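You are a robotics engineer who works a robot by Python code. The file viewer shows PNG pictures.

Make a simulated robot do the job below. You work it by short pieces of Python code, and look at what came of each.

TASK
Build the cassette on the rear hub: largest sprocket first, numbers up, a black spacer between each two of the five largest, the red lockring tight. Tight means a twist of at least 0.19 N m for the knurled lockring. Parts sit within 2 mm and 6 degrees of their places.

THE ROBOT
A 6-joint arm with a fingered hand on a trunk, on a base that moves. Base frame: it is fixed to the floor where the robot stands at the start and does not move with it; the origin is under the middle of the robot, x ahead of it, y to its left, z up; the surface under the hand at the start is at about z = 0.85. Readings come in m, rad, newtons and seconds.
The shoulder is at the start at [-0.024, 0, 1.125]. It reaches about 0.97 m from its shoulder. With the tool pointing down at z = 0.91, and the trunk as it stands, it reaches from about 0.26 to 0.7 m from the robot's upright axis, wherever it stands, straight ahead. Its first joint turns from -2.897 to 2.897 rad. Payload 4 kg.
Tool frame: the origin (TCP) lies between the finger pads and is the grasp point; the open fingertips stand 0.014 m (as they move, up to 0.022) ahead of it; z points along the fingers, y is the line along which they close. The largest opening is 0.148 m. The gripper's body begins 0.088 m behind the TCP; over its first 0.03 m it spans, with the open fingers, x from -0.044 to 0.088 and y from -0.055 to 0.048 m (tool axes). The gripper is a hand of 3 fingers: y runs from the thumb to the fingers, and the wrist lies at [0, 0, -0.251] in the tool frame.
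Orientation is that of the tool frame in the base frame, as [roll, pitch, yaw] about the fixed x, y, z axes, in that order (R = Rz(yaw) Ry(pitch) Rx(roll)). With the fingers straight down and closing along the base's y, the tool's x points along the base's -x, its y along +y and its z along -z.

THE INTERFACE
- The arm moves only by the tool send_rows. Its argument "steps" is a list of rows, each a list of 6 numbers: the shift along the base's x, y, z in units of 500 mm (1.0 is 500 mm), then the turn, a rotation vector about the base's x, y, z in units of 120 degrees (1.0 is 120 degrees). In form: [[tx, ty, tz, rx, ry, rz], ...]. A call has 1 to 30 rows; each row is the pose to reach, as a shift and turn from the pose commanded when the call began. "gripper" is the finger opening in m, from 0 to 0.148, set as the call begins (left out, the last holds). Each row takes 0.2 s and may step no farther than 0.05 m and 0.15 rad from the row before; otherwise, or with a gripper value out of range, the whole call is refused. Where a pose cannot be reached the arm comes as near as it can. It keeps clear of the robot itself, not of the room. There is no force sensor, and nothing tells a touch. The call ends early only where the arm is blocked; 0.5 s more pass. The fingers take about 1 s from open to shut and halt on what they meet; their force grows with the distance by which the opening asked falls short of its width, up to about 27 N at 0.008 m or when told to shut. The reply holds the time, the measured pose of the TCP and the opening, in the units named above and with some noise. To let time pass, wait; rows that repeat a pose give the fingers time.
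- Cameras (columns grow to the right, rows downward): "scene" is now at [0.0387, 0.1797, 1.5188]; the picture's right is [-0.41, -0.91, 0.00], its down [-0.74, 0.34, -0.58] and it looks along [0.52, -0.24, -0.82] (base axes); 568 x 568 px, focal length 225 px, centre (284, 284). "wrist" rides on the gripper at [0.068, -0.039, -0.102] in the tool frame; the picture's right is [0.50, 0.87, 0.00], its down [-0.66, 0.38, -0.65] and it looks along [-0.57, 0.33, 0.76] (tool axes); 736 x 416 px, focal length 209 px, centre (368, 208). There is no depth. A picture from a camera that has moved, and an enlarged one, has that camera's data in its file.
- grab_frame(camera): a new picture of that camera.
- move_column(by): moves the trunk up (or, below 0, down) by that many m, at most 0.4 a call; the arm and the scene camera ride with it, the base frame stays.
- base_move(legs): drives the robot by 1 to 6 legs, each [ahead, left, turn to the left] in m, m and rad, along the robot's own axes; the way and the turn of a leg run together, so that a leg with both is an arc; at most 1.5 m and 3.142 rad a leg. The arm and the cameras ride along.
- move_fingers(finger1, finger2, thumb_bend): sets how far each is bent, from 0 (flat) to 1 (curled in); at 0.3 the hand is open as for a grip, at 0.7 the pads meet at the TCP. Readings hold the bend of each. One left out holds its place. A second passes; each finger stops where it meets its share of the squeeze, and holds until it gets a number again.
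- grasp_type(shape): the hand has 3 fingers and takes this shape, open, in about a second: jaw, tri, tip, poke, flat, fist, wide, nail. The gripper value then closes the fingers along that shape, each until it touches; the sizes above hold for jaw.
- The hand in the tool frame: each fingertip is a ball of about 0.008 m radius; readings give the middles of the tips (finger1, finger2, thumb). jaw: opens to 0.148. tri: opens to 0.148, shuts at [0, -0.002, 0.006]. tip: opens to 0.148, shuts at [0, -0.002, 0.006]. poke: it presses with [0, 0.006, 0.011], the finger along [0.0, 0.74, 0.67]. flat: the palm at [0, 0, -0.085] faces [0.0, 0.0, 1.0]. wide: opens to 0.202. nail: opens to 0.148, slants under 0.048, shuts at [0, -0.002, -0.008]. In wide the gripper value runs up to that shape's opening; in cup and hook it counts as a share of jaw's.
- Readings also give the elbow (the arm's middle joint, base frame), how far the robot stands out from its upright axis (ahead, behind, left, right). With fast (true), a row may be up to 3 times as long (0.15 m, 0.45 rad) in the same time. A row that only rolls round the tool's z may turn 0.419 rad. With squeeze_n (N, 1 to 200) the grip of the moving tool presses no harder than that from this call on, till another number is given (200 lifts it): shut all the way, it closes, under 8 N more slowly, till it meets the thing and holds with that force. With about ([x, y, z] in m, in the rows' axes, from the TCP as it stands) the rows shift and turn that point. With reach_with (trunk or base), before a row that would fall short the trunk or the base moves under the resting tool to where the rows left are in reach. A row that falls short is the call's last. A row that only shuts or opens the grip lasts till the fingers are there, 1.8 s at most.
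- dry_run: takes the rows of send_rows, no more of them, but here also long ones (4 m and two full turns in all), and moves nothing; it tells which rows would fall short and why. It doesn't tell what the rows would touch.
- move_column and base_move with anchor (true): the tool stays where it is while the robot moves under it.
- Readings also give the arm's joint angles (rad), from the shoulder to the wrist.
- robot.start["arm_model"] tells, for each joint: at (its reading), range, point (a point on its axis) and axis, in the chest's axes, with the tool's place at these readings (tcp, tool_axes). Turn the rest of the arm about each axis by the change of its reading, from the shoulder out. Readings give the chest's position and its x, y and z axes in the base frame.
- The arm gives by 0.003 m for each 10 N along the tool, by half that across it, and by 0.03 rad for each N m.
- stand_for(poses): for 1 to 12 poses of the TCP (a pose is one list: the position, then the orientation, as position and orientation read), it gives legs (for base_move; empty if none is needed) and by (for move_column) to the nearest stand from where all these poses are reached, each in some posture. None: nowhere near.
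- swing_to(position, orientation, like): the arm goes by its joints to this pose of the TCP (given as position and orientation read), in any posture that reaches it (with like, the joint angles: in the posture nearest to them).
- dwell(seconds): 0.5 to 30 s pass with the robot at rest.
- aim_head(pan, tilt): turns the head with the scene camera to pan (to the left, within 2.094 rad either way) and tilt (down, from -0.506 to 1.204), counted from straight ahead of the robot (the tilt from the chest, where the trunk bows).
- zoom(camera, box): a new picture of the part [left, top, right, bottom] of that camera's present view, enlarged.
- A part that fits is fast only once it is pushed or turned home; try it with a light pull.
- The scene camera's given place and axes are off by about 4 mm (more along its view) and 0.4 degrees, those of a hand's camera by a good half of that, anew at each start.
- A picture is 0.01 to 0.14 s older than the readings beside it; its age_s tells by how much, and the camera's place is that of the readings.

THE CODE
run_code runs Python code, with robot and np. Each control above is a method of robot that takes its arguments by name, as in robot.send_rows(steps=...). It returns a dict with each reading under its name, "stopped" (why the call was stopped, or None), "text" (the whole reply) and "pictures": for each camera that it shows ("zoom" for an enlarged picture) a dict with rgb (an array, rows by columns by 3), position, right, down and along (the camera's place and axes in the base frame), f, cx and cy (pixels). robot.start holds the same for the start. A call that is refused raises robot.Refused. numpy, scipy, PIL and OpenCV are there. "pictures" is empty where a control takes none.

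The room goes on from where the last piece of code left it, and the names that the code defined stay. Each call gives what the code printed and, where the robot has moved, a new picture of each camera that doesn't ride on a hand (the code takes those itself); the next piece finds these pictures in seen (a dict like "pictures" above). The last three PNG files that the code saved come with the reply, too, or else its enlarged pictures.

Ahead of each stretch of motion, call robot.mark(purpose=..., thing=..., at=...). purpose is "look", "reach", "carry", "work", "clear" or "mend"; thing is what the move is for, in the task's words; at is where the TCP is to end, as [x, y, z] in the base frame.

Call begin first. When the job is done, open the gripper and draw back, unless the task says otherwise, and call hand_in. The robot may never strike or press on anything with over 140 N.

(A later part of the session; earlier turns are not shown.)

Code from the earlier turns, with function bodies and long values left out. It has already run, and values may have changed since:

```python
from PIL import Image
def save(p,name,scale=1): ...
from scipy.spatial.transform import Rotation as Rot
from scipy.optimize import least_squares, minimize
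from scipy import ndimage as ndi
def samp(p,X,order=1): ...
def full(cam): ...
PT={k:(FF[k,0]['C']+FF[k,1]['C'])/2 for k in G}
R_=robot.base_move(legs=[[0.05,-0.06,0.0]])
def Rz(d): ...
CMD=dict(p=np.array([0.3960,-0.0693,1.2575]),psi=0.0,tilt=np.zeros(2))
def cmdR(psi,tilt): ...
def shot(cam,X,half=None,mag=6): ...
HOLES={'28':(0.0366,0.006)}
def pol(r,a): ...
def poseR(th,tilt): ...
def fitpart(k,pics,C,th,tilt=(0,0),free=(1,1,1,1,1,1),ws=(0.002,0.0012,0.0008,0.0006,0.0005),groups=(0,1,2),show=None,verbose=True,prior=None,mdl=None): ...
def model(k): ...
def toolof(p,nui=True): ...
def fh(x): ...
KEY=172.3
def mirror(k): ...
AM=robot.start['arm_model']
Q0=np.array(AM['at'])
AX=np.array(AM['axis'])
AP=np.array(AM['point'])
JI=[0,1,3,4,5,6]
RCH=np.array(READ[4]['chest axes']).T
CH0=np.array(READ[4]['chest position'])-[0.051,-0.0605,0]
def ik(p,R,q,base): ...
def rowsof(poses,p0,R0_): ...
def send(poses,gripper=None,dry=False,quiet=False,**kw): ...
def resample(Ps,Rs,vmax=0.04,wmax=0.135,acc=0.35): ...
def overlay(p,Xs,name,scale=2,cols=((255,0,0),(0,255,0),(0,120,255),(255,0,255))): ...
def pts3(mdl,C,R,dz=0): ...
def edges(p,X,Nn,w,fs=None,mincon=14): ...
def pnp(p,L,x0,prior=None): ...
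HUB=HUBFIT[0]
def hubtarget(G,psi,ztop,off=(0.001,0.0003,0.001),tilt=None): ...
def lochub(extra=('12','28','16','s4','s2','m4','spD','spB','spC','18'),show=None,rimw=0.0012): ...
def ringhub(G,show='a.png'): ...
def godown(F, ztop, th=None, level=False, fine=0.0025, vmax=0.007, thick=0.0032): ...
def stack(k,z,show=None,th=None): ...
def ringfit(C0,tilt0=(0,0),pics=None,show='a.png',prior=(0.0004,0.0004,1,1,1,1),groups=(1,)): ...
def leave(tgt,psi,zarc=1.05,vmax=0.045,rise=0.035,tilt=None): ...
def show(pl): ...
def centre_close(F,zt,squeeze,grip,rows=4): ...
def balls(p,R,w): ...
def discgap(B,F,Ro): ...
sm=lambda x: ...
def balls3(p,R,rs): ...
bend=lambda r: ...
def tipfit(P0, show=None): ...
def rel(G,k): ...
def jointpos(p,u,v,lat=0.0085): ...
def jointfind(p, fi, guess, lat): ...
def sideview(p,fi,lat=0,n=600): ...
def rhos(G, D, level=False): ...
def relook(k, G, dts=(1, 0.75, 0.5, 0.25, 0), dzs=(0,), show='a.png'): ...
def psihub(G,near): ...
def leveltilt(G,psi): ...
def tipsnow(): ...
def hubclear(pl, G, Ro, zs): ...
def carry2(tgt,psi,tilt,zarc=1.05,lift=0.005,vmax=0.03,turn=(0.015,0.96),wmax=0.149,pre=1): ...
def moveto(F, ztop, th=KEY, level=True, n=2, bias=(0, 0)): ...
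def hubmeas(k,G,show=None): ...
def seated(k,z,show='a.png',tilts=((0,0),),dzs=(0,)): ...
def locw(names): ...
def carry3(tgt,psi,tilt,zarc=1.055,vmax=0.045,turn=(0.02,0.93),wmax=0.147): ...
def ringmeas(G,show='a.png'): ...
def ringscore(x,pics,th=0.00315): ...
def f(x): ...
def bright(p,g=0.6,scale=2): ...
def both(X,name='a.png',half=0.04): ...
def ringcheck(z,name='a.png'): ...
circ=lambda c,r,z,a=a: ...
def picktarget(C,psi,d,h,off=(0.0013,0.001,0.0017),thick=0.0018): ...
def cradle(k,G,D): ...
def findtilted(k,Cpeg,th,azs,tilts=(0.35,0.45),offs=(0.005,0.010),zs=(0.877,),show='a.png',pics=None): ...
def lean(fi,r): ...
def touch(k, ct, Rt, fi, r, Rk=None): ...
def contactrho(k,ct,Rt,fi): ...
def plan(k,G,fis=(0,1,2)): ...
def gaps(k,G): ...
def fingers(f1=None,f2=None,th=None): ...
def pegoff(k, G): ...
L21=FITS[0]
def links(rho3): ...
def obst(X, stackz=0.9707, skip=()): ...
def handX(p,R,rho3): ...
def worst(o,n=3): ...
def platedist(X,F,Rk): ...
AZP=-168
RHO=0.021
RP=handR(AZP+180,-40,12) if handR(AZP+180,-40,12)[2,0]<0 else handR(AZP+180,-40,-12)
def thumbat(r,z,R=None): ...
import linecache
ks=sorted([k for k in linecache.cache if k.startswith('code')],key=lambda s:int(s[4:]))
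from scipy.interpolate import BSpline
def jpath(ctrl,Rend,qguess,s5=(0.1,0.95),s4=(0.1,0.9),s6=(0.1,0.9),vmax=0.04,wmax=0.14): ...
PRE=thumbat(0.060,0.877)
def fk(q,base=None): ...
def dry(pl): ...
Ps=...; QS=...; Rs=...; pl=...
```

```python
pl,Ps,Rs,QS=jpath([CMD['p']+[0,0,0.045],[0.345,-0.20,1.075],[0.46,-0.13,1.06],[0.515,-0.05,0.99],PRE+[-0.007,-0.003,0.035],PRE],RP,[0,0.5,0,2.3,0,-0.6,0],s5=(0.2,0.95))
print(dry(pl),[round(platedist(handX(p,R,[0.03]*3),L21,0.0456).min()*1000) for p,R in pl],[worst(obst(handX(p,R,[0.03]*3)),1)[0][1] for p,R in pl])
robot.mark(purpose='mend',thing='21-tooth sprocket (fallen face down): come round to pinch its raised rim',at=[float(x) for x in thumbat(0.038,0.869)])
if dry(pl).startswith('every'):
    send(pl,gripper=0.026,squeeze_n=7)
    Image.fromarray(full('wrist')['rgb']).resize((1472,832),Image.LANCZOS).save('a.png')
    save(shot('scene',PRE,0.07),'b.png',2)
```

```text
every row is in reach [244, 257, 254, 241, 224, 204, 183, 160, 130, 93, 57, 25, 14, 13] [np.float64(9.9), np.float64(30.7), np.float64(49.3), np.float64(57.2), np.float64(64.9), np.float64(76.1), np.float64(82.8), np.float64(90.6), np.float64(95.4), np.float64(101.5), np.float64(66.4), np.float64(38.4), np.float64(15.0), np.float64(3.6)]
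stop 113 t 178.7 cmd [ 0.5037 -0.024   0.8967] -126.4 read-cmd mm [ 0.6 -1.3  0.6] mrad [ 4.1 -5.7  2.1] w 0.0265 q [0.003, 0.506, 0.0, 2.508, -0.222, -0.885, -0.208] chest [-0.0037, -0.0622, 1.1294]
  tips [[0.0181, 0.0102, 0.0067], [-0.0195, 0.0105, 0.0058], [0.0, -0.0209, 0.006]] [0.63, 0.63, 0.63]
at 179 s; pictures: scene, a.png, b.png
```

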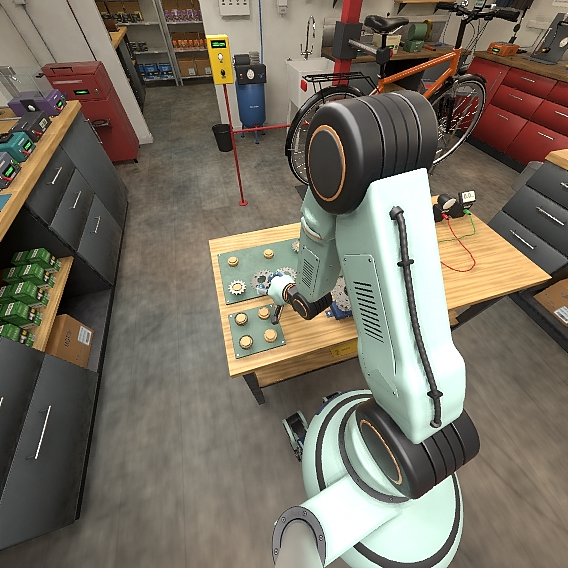

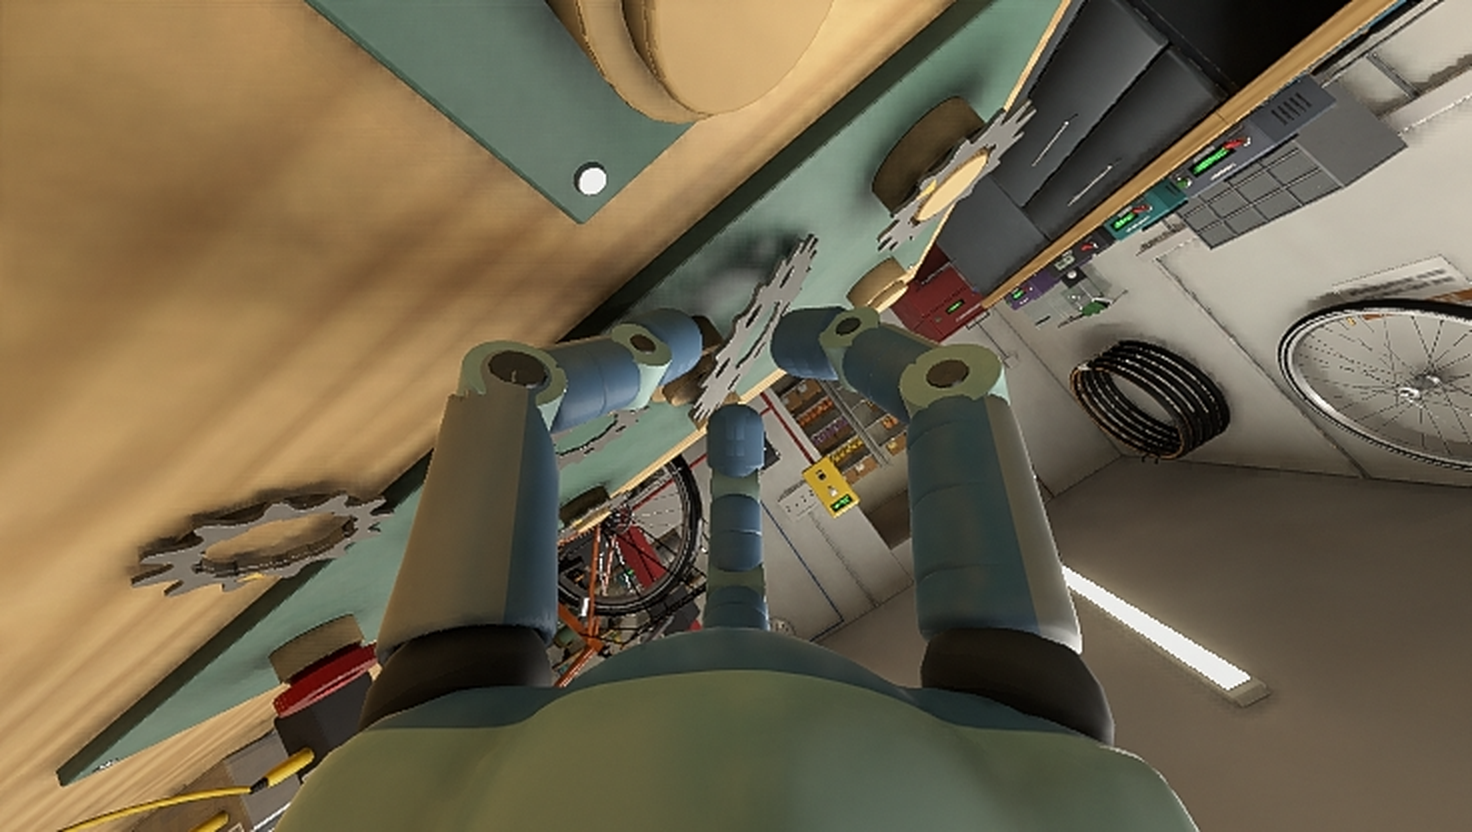

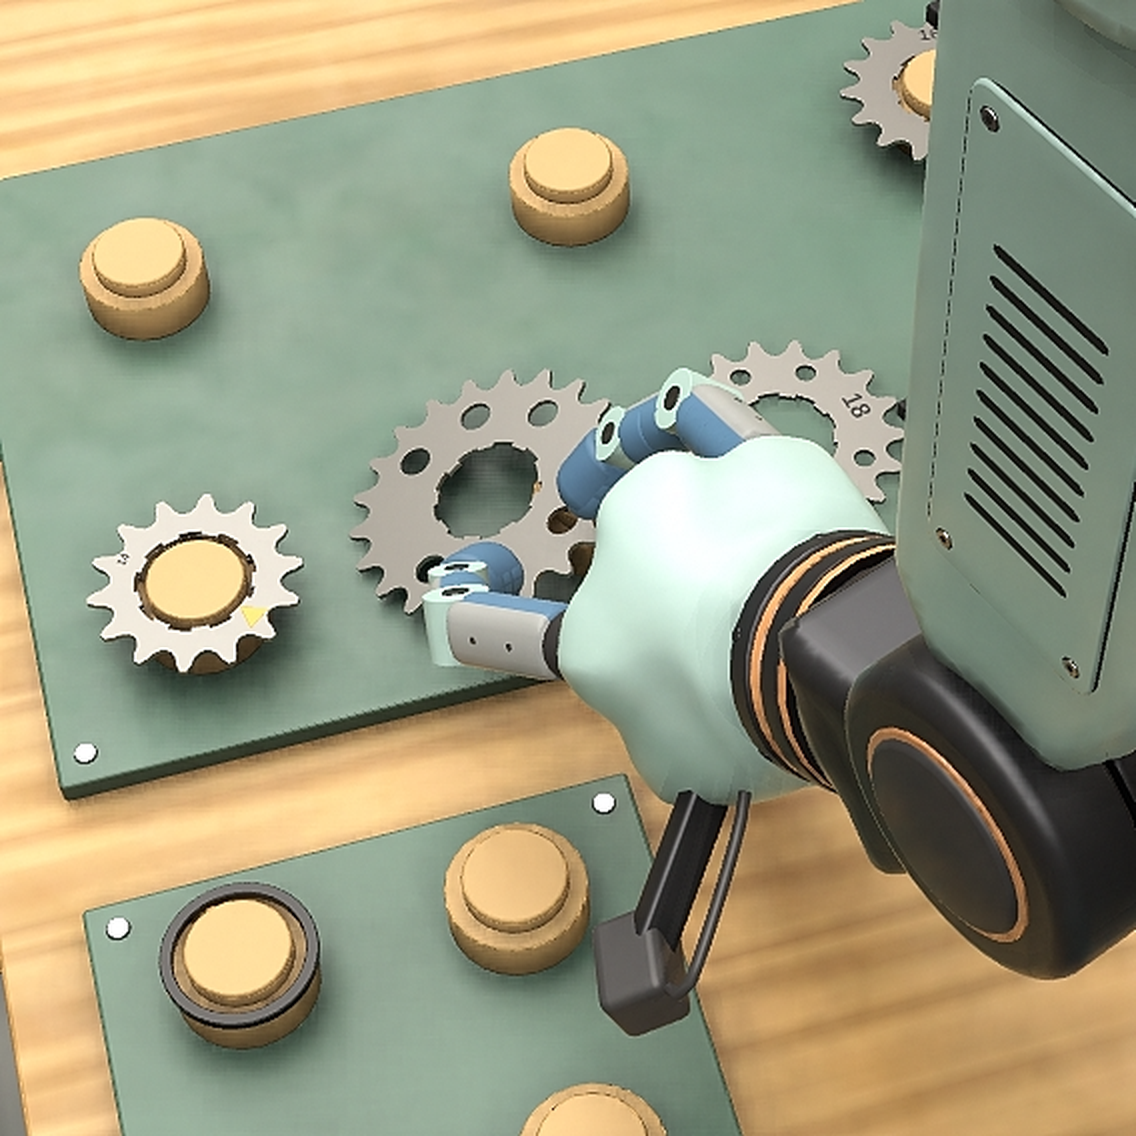

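```python
locw(['s1','s2','s3','s4','m1','m2','m3','m4','spB','14','21'])
pw=shot('wrist',L21['C']+[-0.02,0,0.005],0.05); t,R=toolof(pw); print('true-cmd',np.round((t-CMD['p'])*1000,1),np.round(Rot.from_matrix(R@CMD['R'].T).as_rotvec()*1000,1))
def ballrim(p,c,r=0.008):
    d=c-np.array(p['position']); d/=np.linalg.norm(d); a=np.cross(d,[0,0,1.]); a/=np.linalg.norm(a); b=np.cross(d,a); u=np.linspace(0,6.283,60)
    return c+r*(np.cos(u)[:,None]*a+np.sin(u)[:,None]*b)
tp=t+tipsnow()@R.T; print(np.round(tp,4))
overlay(pw,[pts3(mirror('21'),L21['C'],L21['R']),np.concatenate([ballrim(pw,c) for c in tp]),circ(PT['18'],0.0146,0.8786)],'a.png')
```

```text
s2 2.76 nui [ 0.03 -0.13 -0.06  0.22  0.01  0.08] res [ 0. -0.]
true-cmd [-0.5 -0.8 -0.1] [ 3.1 -5.1  1.4]
[[ 0.508  -0.0035  0.8971]
 [ 0.5201 -0.0384  0.9039]
 [ 0.4959 -0.0307  0.877 ]]
at 179 s; pictures: a.png
```

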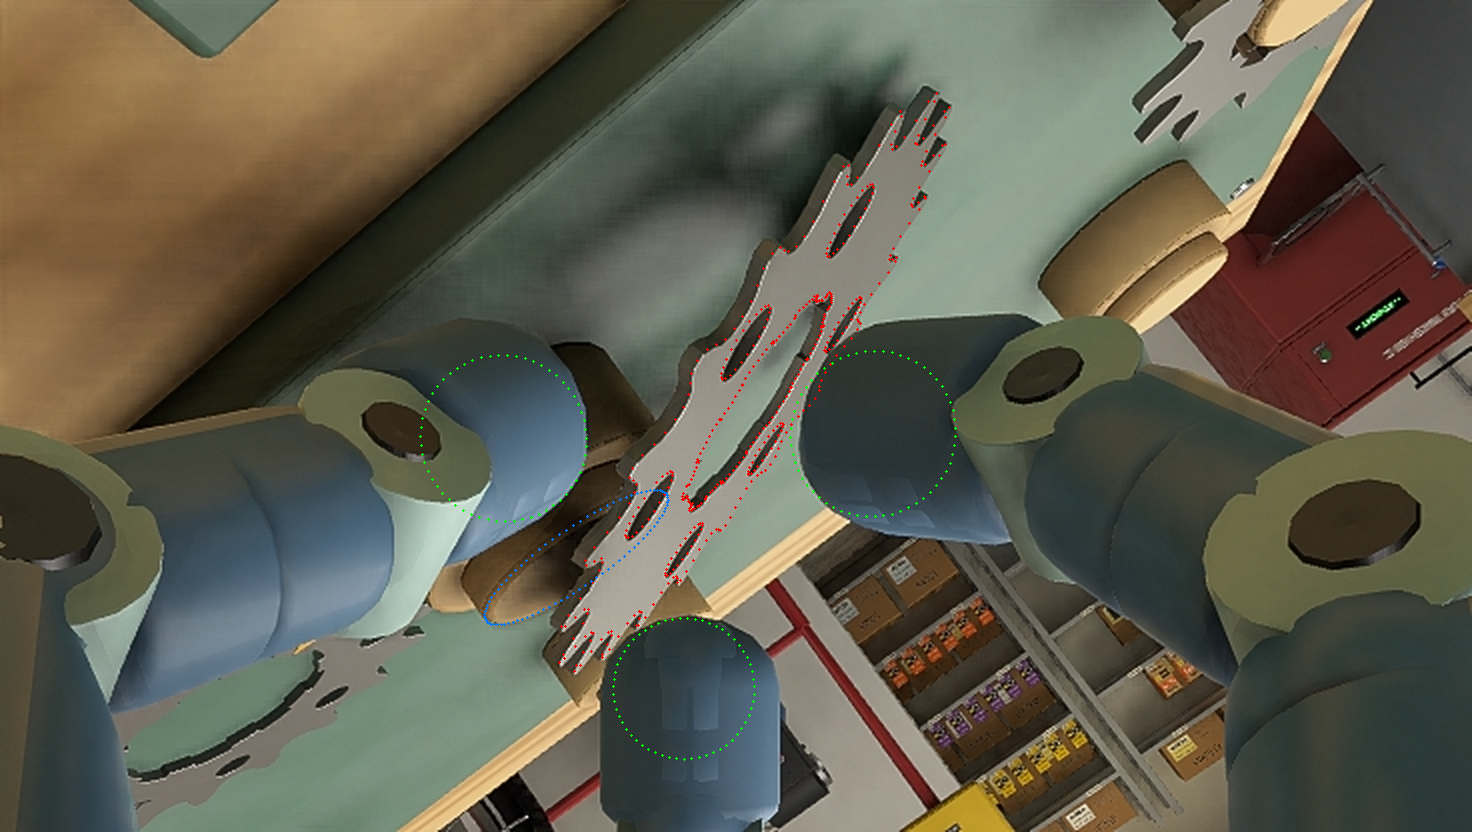

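```python
sh=np.array([0.0002,0.002,0.0])
tgt=thumbat(0.0375,0.8695)+sh
pl=[(thumbat(r,z_)+sh*f,RP) for r,z_,f in((0.057,0.873,0.5),(0.050,0.870,1),(0.042,0.8695,1),(0.0375,0.8695,1))]
send(pl)
pw=shot('wrist',L21['C']+[-0.02,0,0.005],0.05); t,R=toolof(pw); print('true-cmd',np.round((t-CMD['p'])*1000,1))
tp=t+tipsnow()@R.T; print(np.round(tp,4), 'r',np.round(np.linalg.norm(tp[:,:2]-L21['C'][:2],axis=1)*1000,1))
overlay(pw,[pts3(mirror('21'),L21['C'],L21['R']),np.concatenate([ballrim(pw,c) for c in tp]),circ(PT['18'],0.0146,0.8786)],'a.png')
ps=shot('scene',L21['C'],0.06); overlay(ps,[pts3(mirror('21'),L21['C'],L21['R'])],'b.png')
```

```text
stop 114 t 179.8 cmd [ 0.526  -0.0173  0.8892] -126.4 read-cmd mm [ 2.2 -0.4  1.8] mrad [ 3.5 -3.8  1.7] w 0.0265 q [-0.023, 0.538, 0.0, 2.433, -0.202, -0.84, -0.201] chest [-0.0037, -0.0621, 1.1294]
  tips [[0.0181, 0.0102, 0.0067], [-0.0195, 0.0105, 0.0058], [0.0, -0.0209, 0.006]] [0.63, 0.63, 0.63]
true-cmd [ 1.7 -0.1  1.9]
[[ 0.5324  0.0039  0.8916]
 [ 0.5445 -0.0311  0.8983]
 [ 0.5202 -0.0234  0.8715]] r [31.1 17.2 35.2]
at 180 s; pictures: scene, a.png, b.png
```

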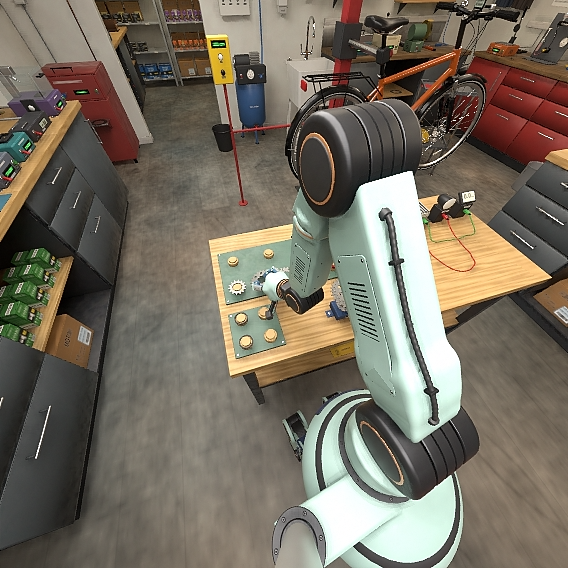

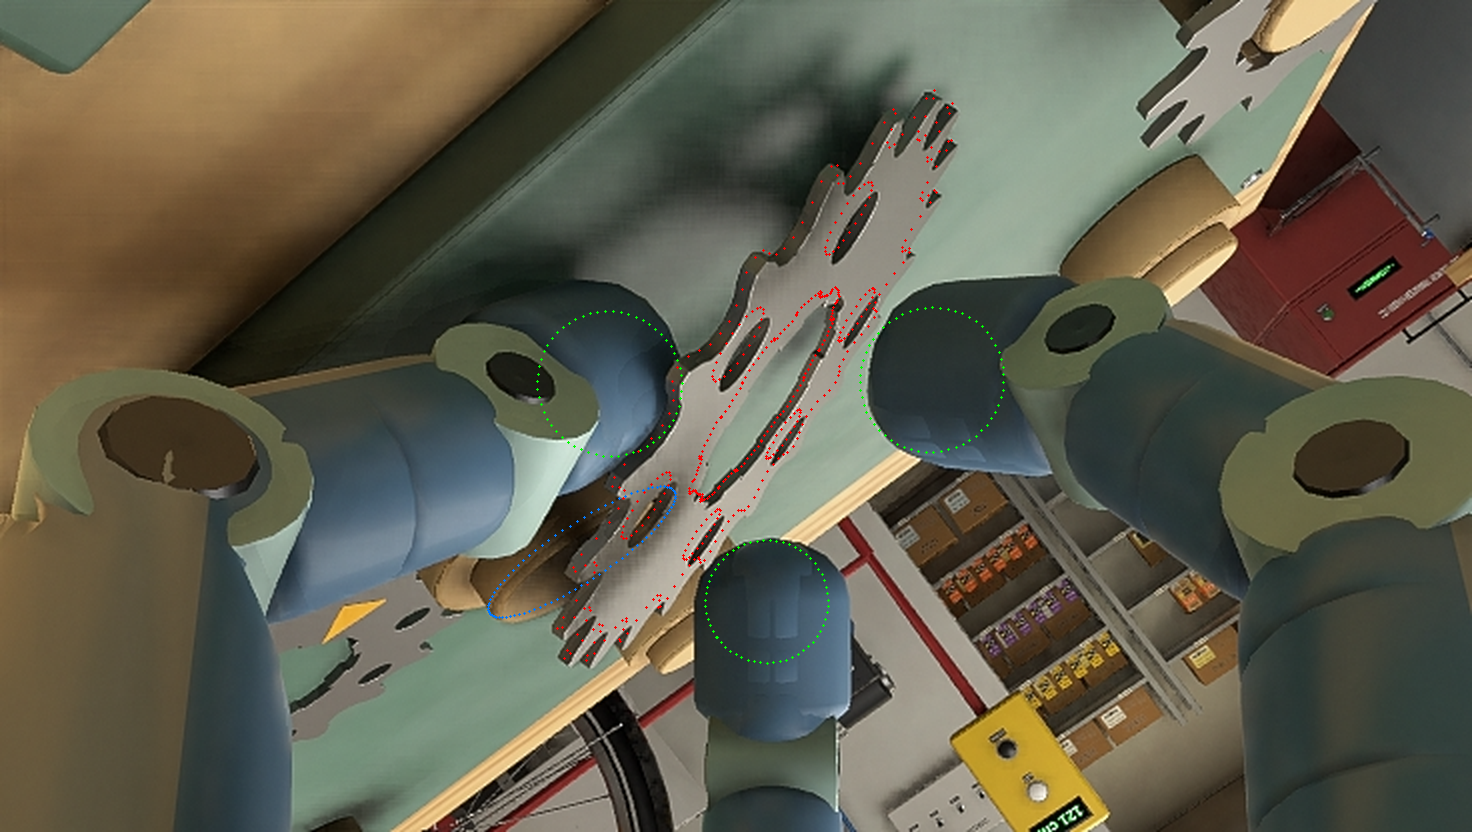

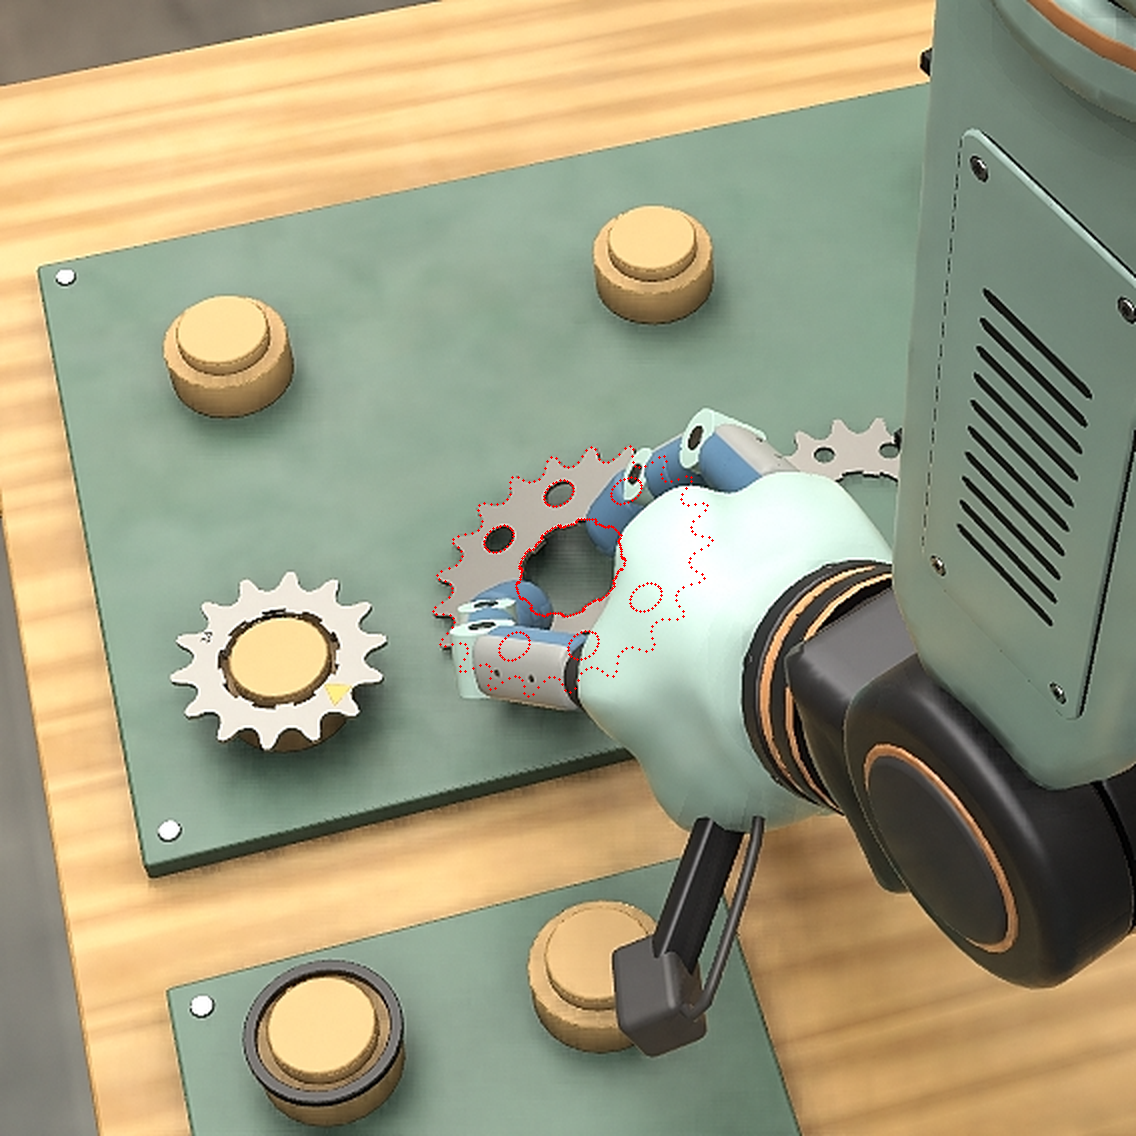

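```python
back=np.r_[pol(1,AZP),0]; p0=CMD['p'].copy()
send([(p0+back*s,RP) for s in (0.003,0.0055,0.0065,0.0065,0.0065)],gripper=0.0,squeeze_n=7)
pw=shot('wrist',L21['C']+[-0.02,0,0.005],0.05); t,R=toolof(pw)
tp=t+tipsnow()@R.T
overlay(pw,[pts3(mirror('21'),L21['C'],L21['R']),np.concatenate([ballrim(pw,c) for c in tp])],'a.png')
ps=shot('scene',L21['C'],0.06); overlay(ps,[pts3(mirror('21'),L21['C'],L21['R'])],'b.png')
```

```text
stop 115 t 181.3 cmd [ 0.5196 -0.0187  0.8892] -126.4 read-cmd mm [0.6 1.2 2.2] mrad [ 4.1 -5.7  2.1] w 0.0029 q [-0.021, 0.532, 0.0, 2.454, -0.201, -0.857, -0.204] chest [-0.0037, -0.0621, 1.1294]
  tips [[0.0081, 0.0048, 0.0075], [-0.007, 0.0041, 0.0065], [0.0006, -0.0135, 0.0057]] [0.7, 0.7, 0.68]
at 181 s; pictures: scene, a.png, b.png
```

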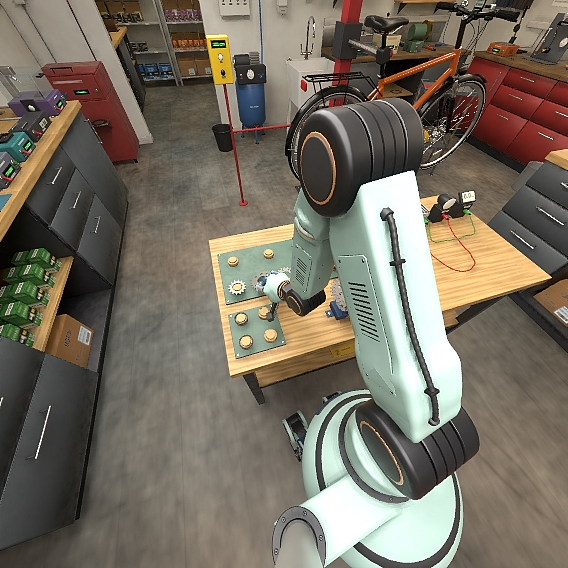

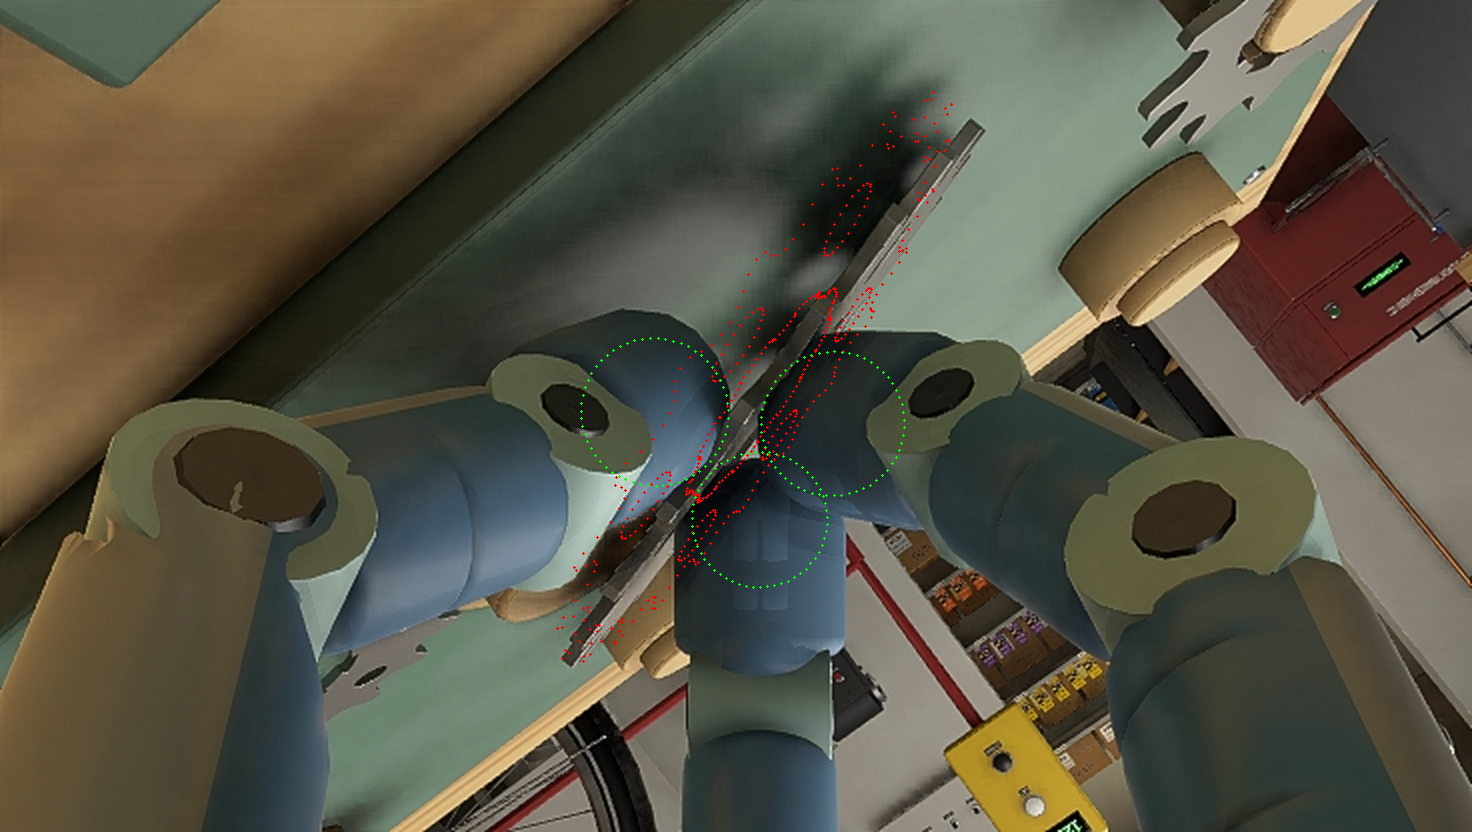

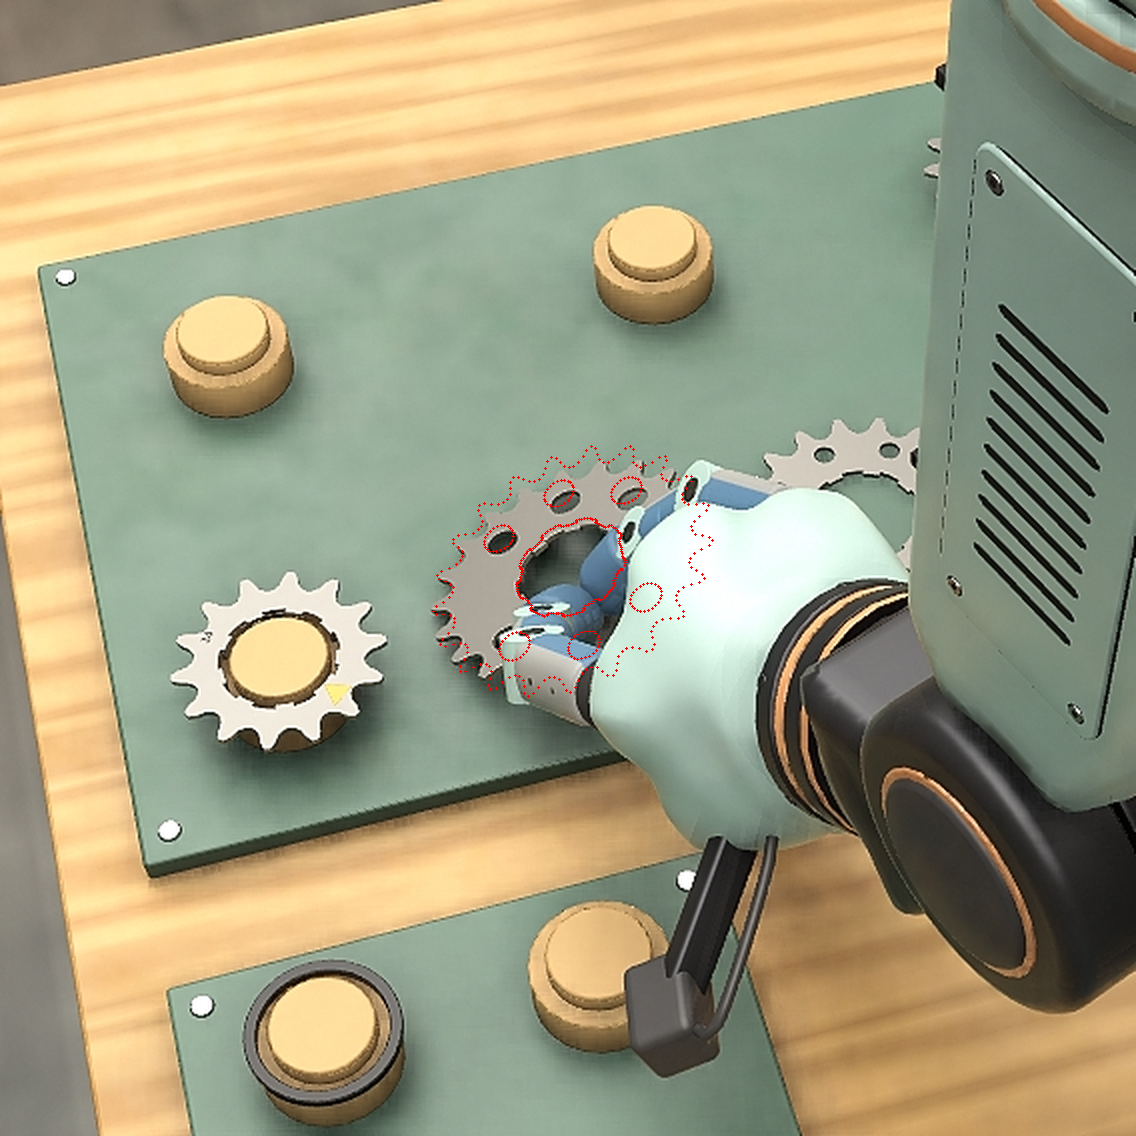

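```python
p0=CMD['p'].copy()
send([(p0-back*a+[0,0,b],RP) for a,b in ((0.001,0.003),(0.003,0.009),(0.007,0.018),(0.011,0.028),(0.014,0.038),(0.015,0.043))])
pw=shot('wrist',CMD['p']+RP[:,2]*0.03,0.05); t,R=toolof(pw)
save(pw,'a.png',2)
ps=shot('scene',CMD['p']+RP[:,2]*0.03,0.06); save(ps,'b.png',2)
```

```text
stop 116 t 182.9 cmd [ 0.5343 -0.0155  0.9322] -126.4 read-cmd mm [1.1 0.9 1.8] mrad [ 3.5 -3.8  1.7] w 0.0028 q [-0.03, 0.403, 0.0, 2.429, -0.223, -0.703, -0.161] chest [-0.0037, -0.0622, 1.1294]
  tips [[0.0059, 0.0036, 0.006], [-0.0065, 0.0037, 0.0046], [0.0001, -0.0099, 0.0053]] [0.7, 0.71, 0.68]
at 183 s; pictures: scene, a.png, b.png
```

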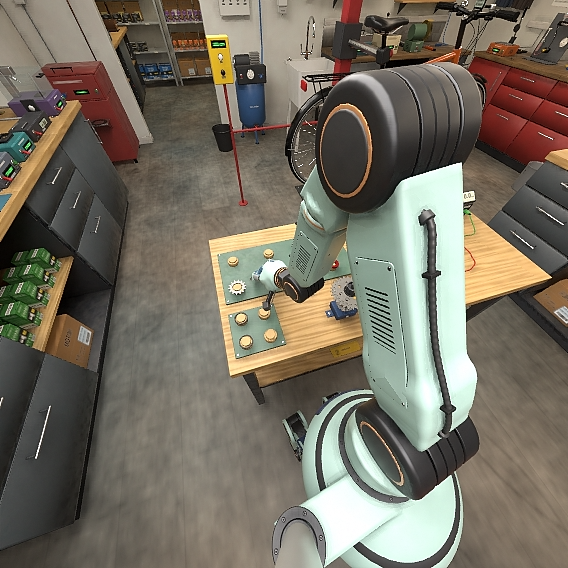

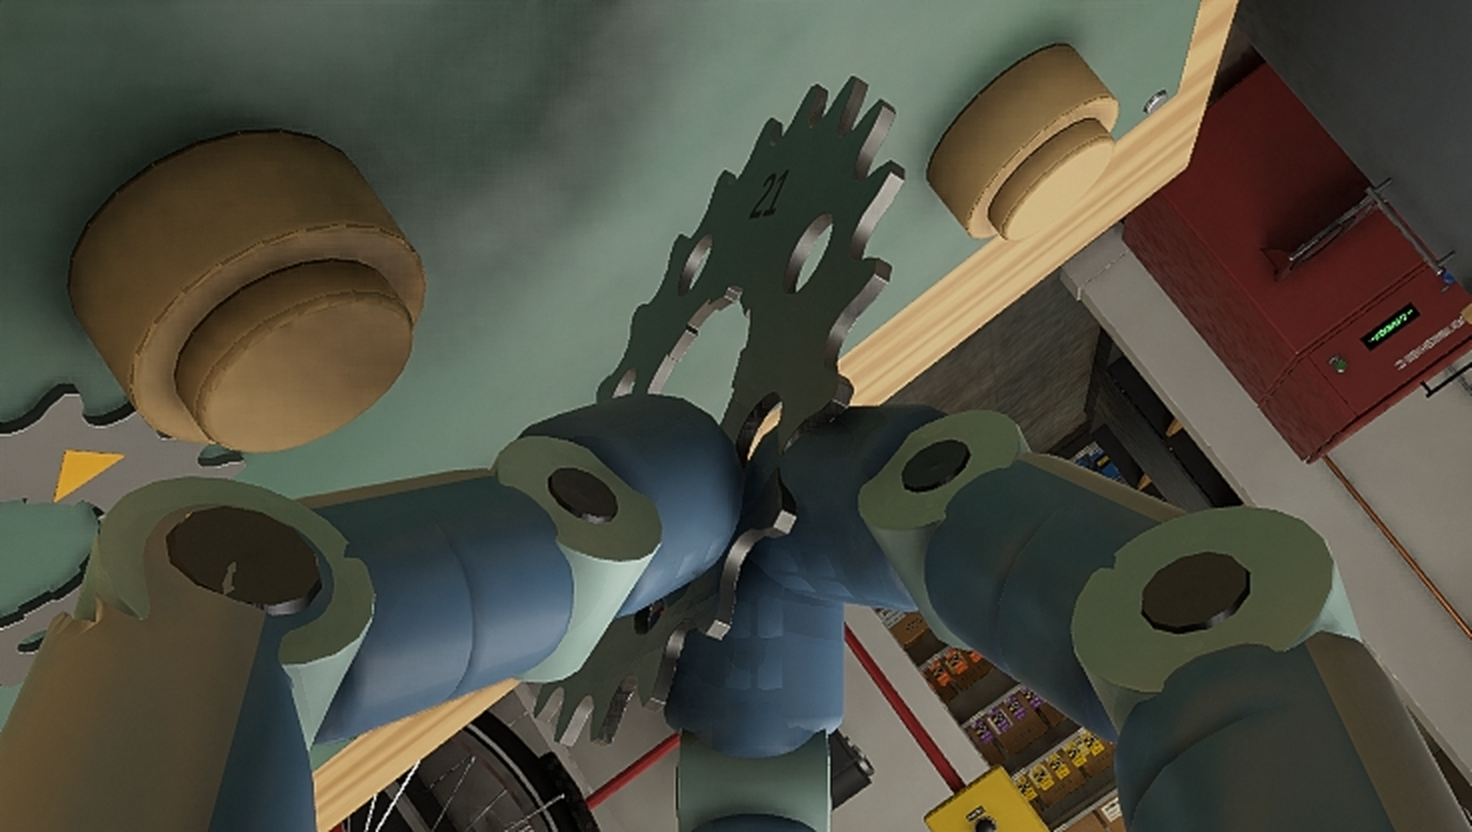

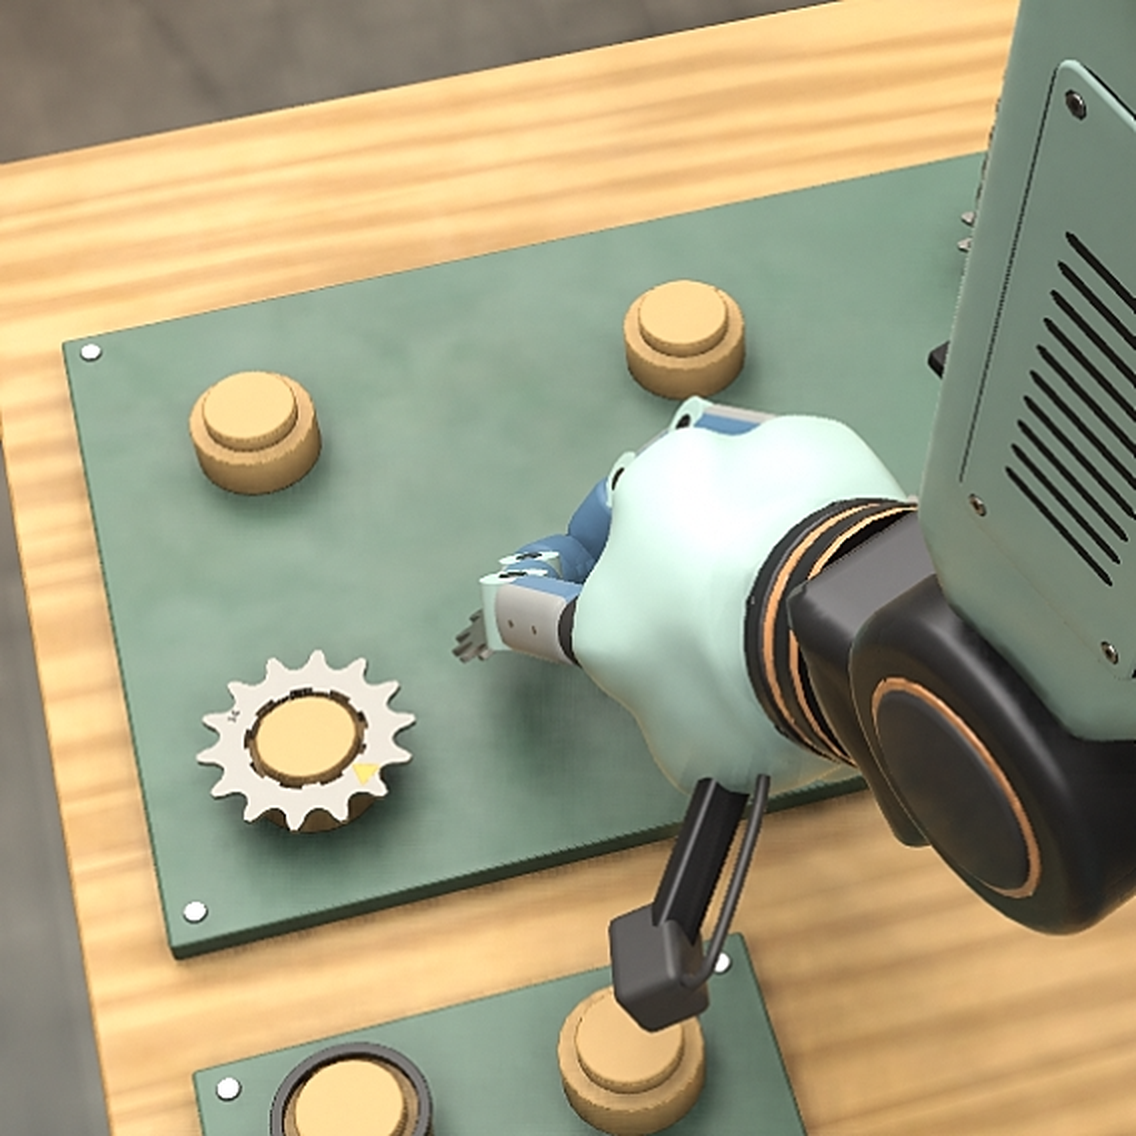

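```python
RV=np.array([[0,0,1.],[-1,0,0],[0,-1,0]]).T   # columns: virtual axes in tool
def virt(p):
    t,R=toolof(p); M=(R@RV).T; q=dict(p)
    q['position']=M@(np.array(p['position'])-t)
    for k in('right','down','along'): q[k]=M@np.array(p[k])
    return q
def edges2(p,X,Nn,w,fs=None,mincon=10):
    n=41; s=np.linspace(-w,w,n); v=samp(p,X[:,None]+Nn[:,None]*s[None,:,None])
    ok=~np.isnan(v).any((1,2)); v=np.nan_to_num(v)
    px=np.linalg.norm(X.mean(0)-p['position'])/p['f']
    g=ndi.gaussian_filter1d(v,max(1,0.8*px/(s[1]-s[0])),axis=1,order=1,mode='nearest'); gm=np.linalg.norm(g,axis=2)
    mx=gm.max(1,keepdims=True); pk=(gm[:,1:-1]>=gm[:,:-2])&(gm[:,1:-1]>=gm[:,2:])&(gm[:,1:-1]>0.45*mx)
    k=pk.argmax(1)+1; i=np.arange(len(k)); a,b,c=gm[i,k-1],gm[i,k],gm[i,k+1]
    e=s[k]+np.clip(0.5*(a-c)/np.minimum(a-2*b+c,-1e-9),-1,1)*(s[1]-s[0])
    ins=v[:,2]; con=np.abs(v.max(1)-v.min(1)).max(1)
    ok&=pk.any(1)&(con>mincon)&(ins[:,2]<ins[:,0]+6)&(ins[:,2]<ins[:,1]+6)
    return e,ok
edges1=edges
pv=virt(pw); r_=HOLES['21'][0]
x=pnp(pv,[(pol(r_,a),(u/2,v/2)) for a,u,v in((90,762,428),(135,810,252),(225,697,262),(270,622,388))],np.array([0.036,0,0.001,np.radians(116),0,0]),np.array([.01,.01,.002,.3,.2,.2]))
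edges=edges2
try: V21=fitpart('21',[pv],x[:3],np.degrees(x[3]),x[4:],ws=(0.002,0.0015,0.001,0.0008,0.0006))
finally: edges=edges1
overlay(pv,[pts3(model('21'),V21['C'],V21['R'])],'a.png')
```

```text
pnp [0.0431 0.0084 0.0061] [120.6671   2.6763  -6.2987] [ 0.  -0.4  0.1  0.6 -0.3 -0.6  0.4  0.5  0.7  0.8  2.6  0.3  0.2 -0.5]
21 C [37.34  6.8   7.32] th 120.93 tilt deg [ 2.02 -5.48] sd [0.06 0.03 0.01 0.42 0.21 0.18]
    [(0, 60, 161, 0.114, 0.139), (1, 96, 189, 0.089, 0.129), (2, 57, 144, 0.066, 0.158)]
at 183 s; pictures: a.png
```

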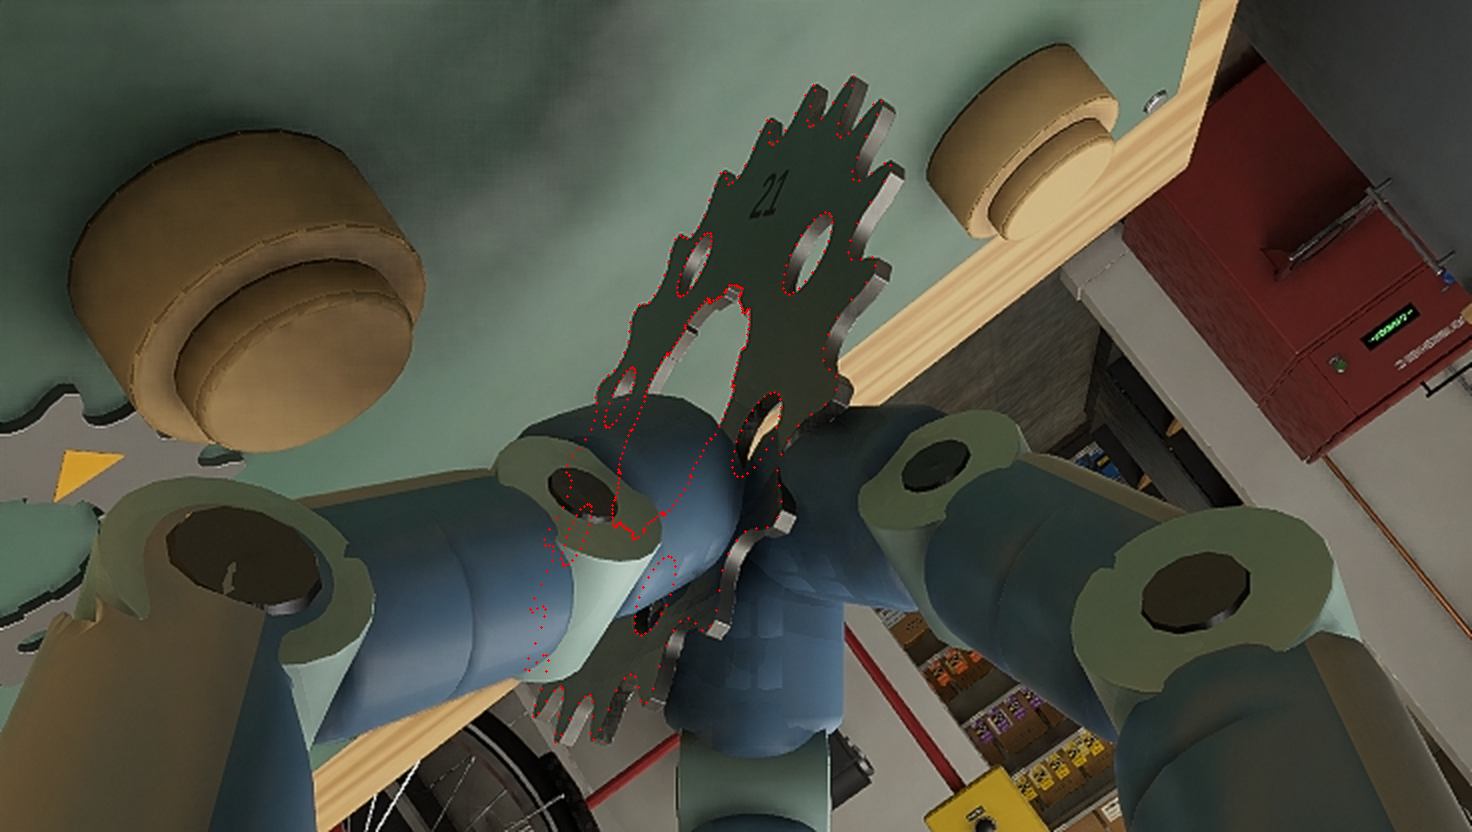

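```python
def sidepose(V,ztop,th=KEY,bias=(0,0)):
    # tool pose that puts the face-pinched part level on the hub axis, top face at ztop
    Rv=Rz(th)@V['R'].T; return np.r_[HUB+np.array(bias),ztop]-Rv@V['C'], Rv@RV.T
def partX(p,R,V,Rk):
    a=np.linspace(0,6.283,37)[:-1]; P=np.concatenate([np.c_[r*np.cos(a),r*np.sin(a),np.full(36,-0.0009)] for r in(Rk,Rk*0.7,0.018)])
    return np.c_[p+(V['C']+P@V['R'].T)@(R@RV).T,np.full(len(P),0.001)]
Vg=dict(C=np.array([0.0375,0.0068,0.0033]),R=poseR(120.9,(0,0)))
Pe,Re=sidepose(Vg,1.016); print(Pe,Re[:,2])
c0=CMD['p']
pl,Ps,Rs,QS=jpath([c0+[0.004,0,0.05],[0.53,-0.04,1.07],[0.46,-0.15,1.11],[0.36,-0.24,1.10],Pe+[0,0,0.045],Pe],Re,[1.2,0.85,0,2.08,1.07,1.76,0.08],s5=(0.05,0.92),s4=(0.3,0.92),s6=(0.1,0.9),vmax=0.035,wmax=0.135)
for i in range(0,201,10):
    print(np.round(Ps[i],3),np.round(Rs[i][:,2],2),np.round(QS[i],2),worst(obst(handX(Ps[i],Rs[i],[.007,.007,.009])),1)[0],worst(obst(partX(Ps[i],Rs[i],Vg,0.0456)),1)[0],np.round(Ps[i]-0.251*Rs[i][:,2],2))
print(len(pl),dry(pl[:30]))
```

```text
[ 0.3214 -0.2542  1.0127] [0.6239 0.7815 0.    ]
[ 0.534 -0.016  0.932] [ 0.75  0.16 -0.64] [-0.03  0.41  0.    2.43 -0.22 -0.71 -0.17] ('p18', np.float64(37.3)) ('plate', np.float64(17.5)) [ 0.35 -0.06  1.09]
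[ 0.536 -0.017  0.961] [ 0.78  0.16 -0.61] [-0.03  0.33  0.    2.46 -0.22 -0.71 -0.17] ('p18', np.float64(64.4)) ('s14', np.float64(43.0)) [ 0.34 -0.06  1.11]
[ 0.535 -0.021  0.989] [ 0.78  0.14 -0.61] [-0.02  0.25  0.    2.46 -0.22 -0.62 -0.17] ('p18', np.float64(90.9)) ('s14', np.float64(68.9)) [ 0.34 -0.06  1.14]
[ 0.532 -0.029  1.014] [ 0.78  0.12 -0.62] [-0.02  0.16  0.    2.46 -0.22 -0.52 -0.16] ('p18', np.float64(115.9)) ('p18', np.float64(93.2)) [ 0.34 -0.06  1.17]
[ 0.527 -0.039  1.036] [ 0.76  0.09 -0.64] [-0.01  0.08  0.    2.45 -0.22 -0.39 -0.14] ('p18', np.float64(138.5)) ('p18', np.float64(107.0)) [ 0.34 -0.06  1.2 ]
[ 0.52  -0.052  1.055] [ 0.74  0.05 -0.67] [ 0.    0.    0.    2.43 -0.22 -0.25 -0.13] ('hub', np.float64(155.1)) ('p18', np.float64(119.4)) [ 0.34 -0.06  1.22]
[ 0.511 -0.068  1.07 ] [ 0.7   0.   -0.72] [ 0.02 -0.06  0.    2.4  -0.22 -0.1  -0.11] ('hub', np.float64(155.0)) ('p18', np.float64(130.1)) [ 0.34 -0.07  1.25]
[ 0.5   -0.086  1.082] [ 0.64 -0.04 -0.77] [ 0.04 -0.11  0.    2.36 -0.15  0.06 -0.09] ('hub', np.float64(155.1)) ('p18', np.float64(139.7)) [ 0.34 -0.08  1.27]
[ 0.486 -0.106  1.091] [ 0.57 -0.07 -0.82] [ 0.08 -0.13  0.    2.31 -0.07  0.23 -0.07] ('hub', np.float64(154.1)) ('p12', np.float64(146.2)) [ 0.34 -0.09  1.3 ]
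[ 0.471 -0.126  1.098] [ 0.47 -0.07 -0.88] [ 0.14 -0.14  0.    2.24  0.03  0.41 -0.05] ('hub', np.float64(148.9)) ('hub', np.float64(127.6)) [ 0.35 -0.11  1.32]
[ 0.455 -0.147  1.102] [ 0.37 -0.04 -0.93] [ 0.23 -0.13  0.    2.18  0.15  0.59 -0.03] ('hub', np.float64(141.8)) ('hub', np.float64(100.6)) [ 0.36 -0.14  1.33]
[ 0.437 -0.166  1.104] [ 0.28  0.05 -0.96] [ 0.35 -0.1   0.    2.11  0.27  0.76 -0.01] ('hub', np.float64(130.0)) ('hub', np.float64(77.1)) [ 0.37 -0.18  1.34]
[ 0.419 -0.185  1.104] [ 0.22  0.18 -0.96] [ 0.49 -0.05  0.    2.06  0.4   0.94  0.02] ('hub', np.float64(113.2)) ('hub', np.float64(59.8)) [ 0.37 -0.23  1.34]
[ 0.401 -0.201  1.102] [ 0.19  0.34 -0.92] [0.64 0.02 0.   2.02 0.53 1.1  0.04] ('hub', np.float64(95.3)) ('hub', np.float64(42.2)) [ 0.35 -0.29  1.33]
[ 0.384 -0.216  1.097] [ 0.21  0.51 -0.84] [0.78 0.11 0.   2.01 0.66 1.26 0.06] ('hub', np.float64(80.4)) ('hub', np.float64(35.1)) [ 0.33 -0.34  1.31]
[ 0.367 -0.229  1.091] [ 0.28  0.66 -0.7 ] [0.92 0.22 0.   2.01 0.78 1.41 0.07] ('hub', np.float64(68.2)) ('hub', np.float64(39.6)) [ 0.3  -0.39  1.27]
[ 0.352 -0.238  1.083] [ 0.38  0.77 -0.51] [1.03 0.34 0.   2.04 0.89 1.54 0.09] ('hub', np.float64(58.4)) ('hub', np.float64(48.8)) [ 0.26 -0.43  1.21]
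[ 0.34  -0.246  1.071] [ 0.49  0.82 -0.31] [1.12 0.48 0.   2.07 0.98 1.65 0.1 ] ('hub', np.float64(50.0)) ('hub', np.float64(53.2)) [ 0.22 -0.45  1.15]
[ 0.33  -0.251  1.056] [ 0.58  0.8  -0.12] [1.17 0.62 0.   2.11 1.05 1.74 0.11] ('hub', np.float64(41.8)) ('hub', np.float64(49.3)) [ 0.18 -0.45  1.09]
[ 0.324 -0.253  1.037] [ 0.62  0.78 -0.03] [1.19 0.72 0.   2.11 1.08 1.77 0.11] ('hub', np.float64(30.0)) ('hub', np.float64(35.9)) [ 0.17 -0.45  1.04]
[ 0.321 -0.254  1.013] [0.62 0.78 0.  ] [1.19 0.8  0.   2.09 1.08 1.77 0.11] ('hub', np.float64(13.3)) ('hub', np.float64(17.5)) [ 0.16 -0.45  1.01]
31 every row is in reach
at 183 s; pictures: scene
```

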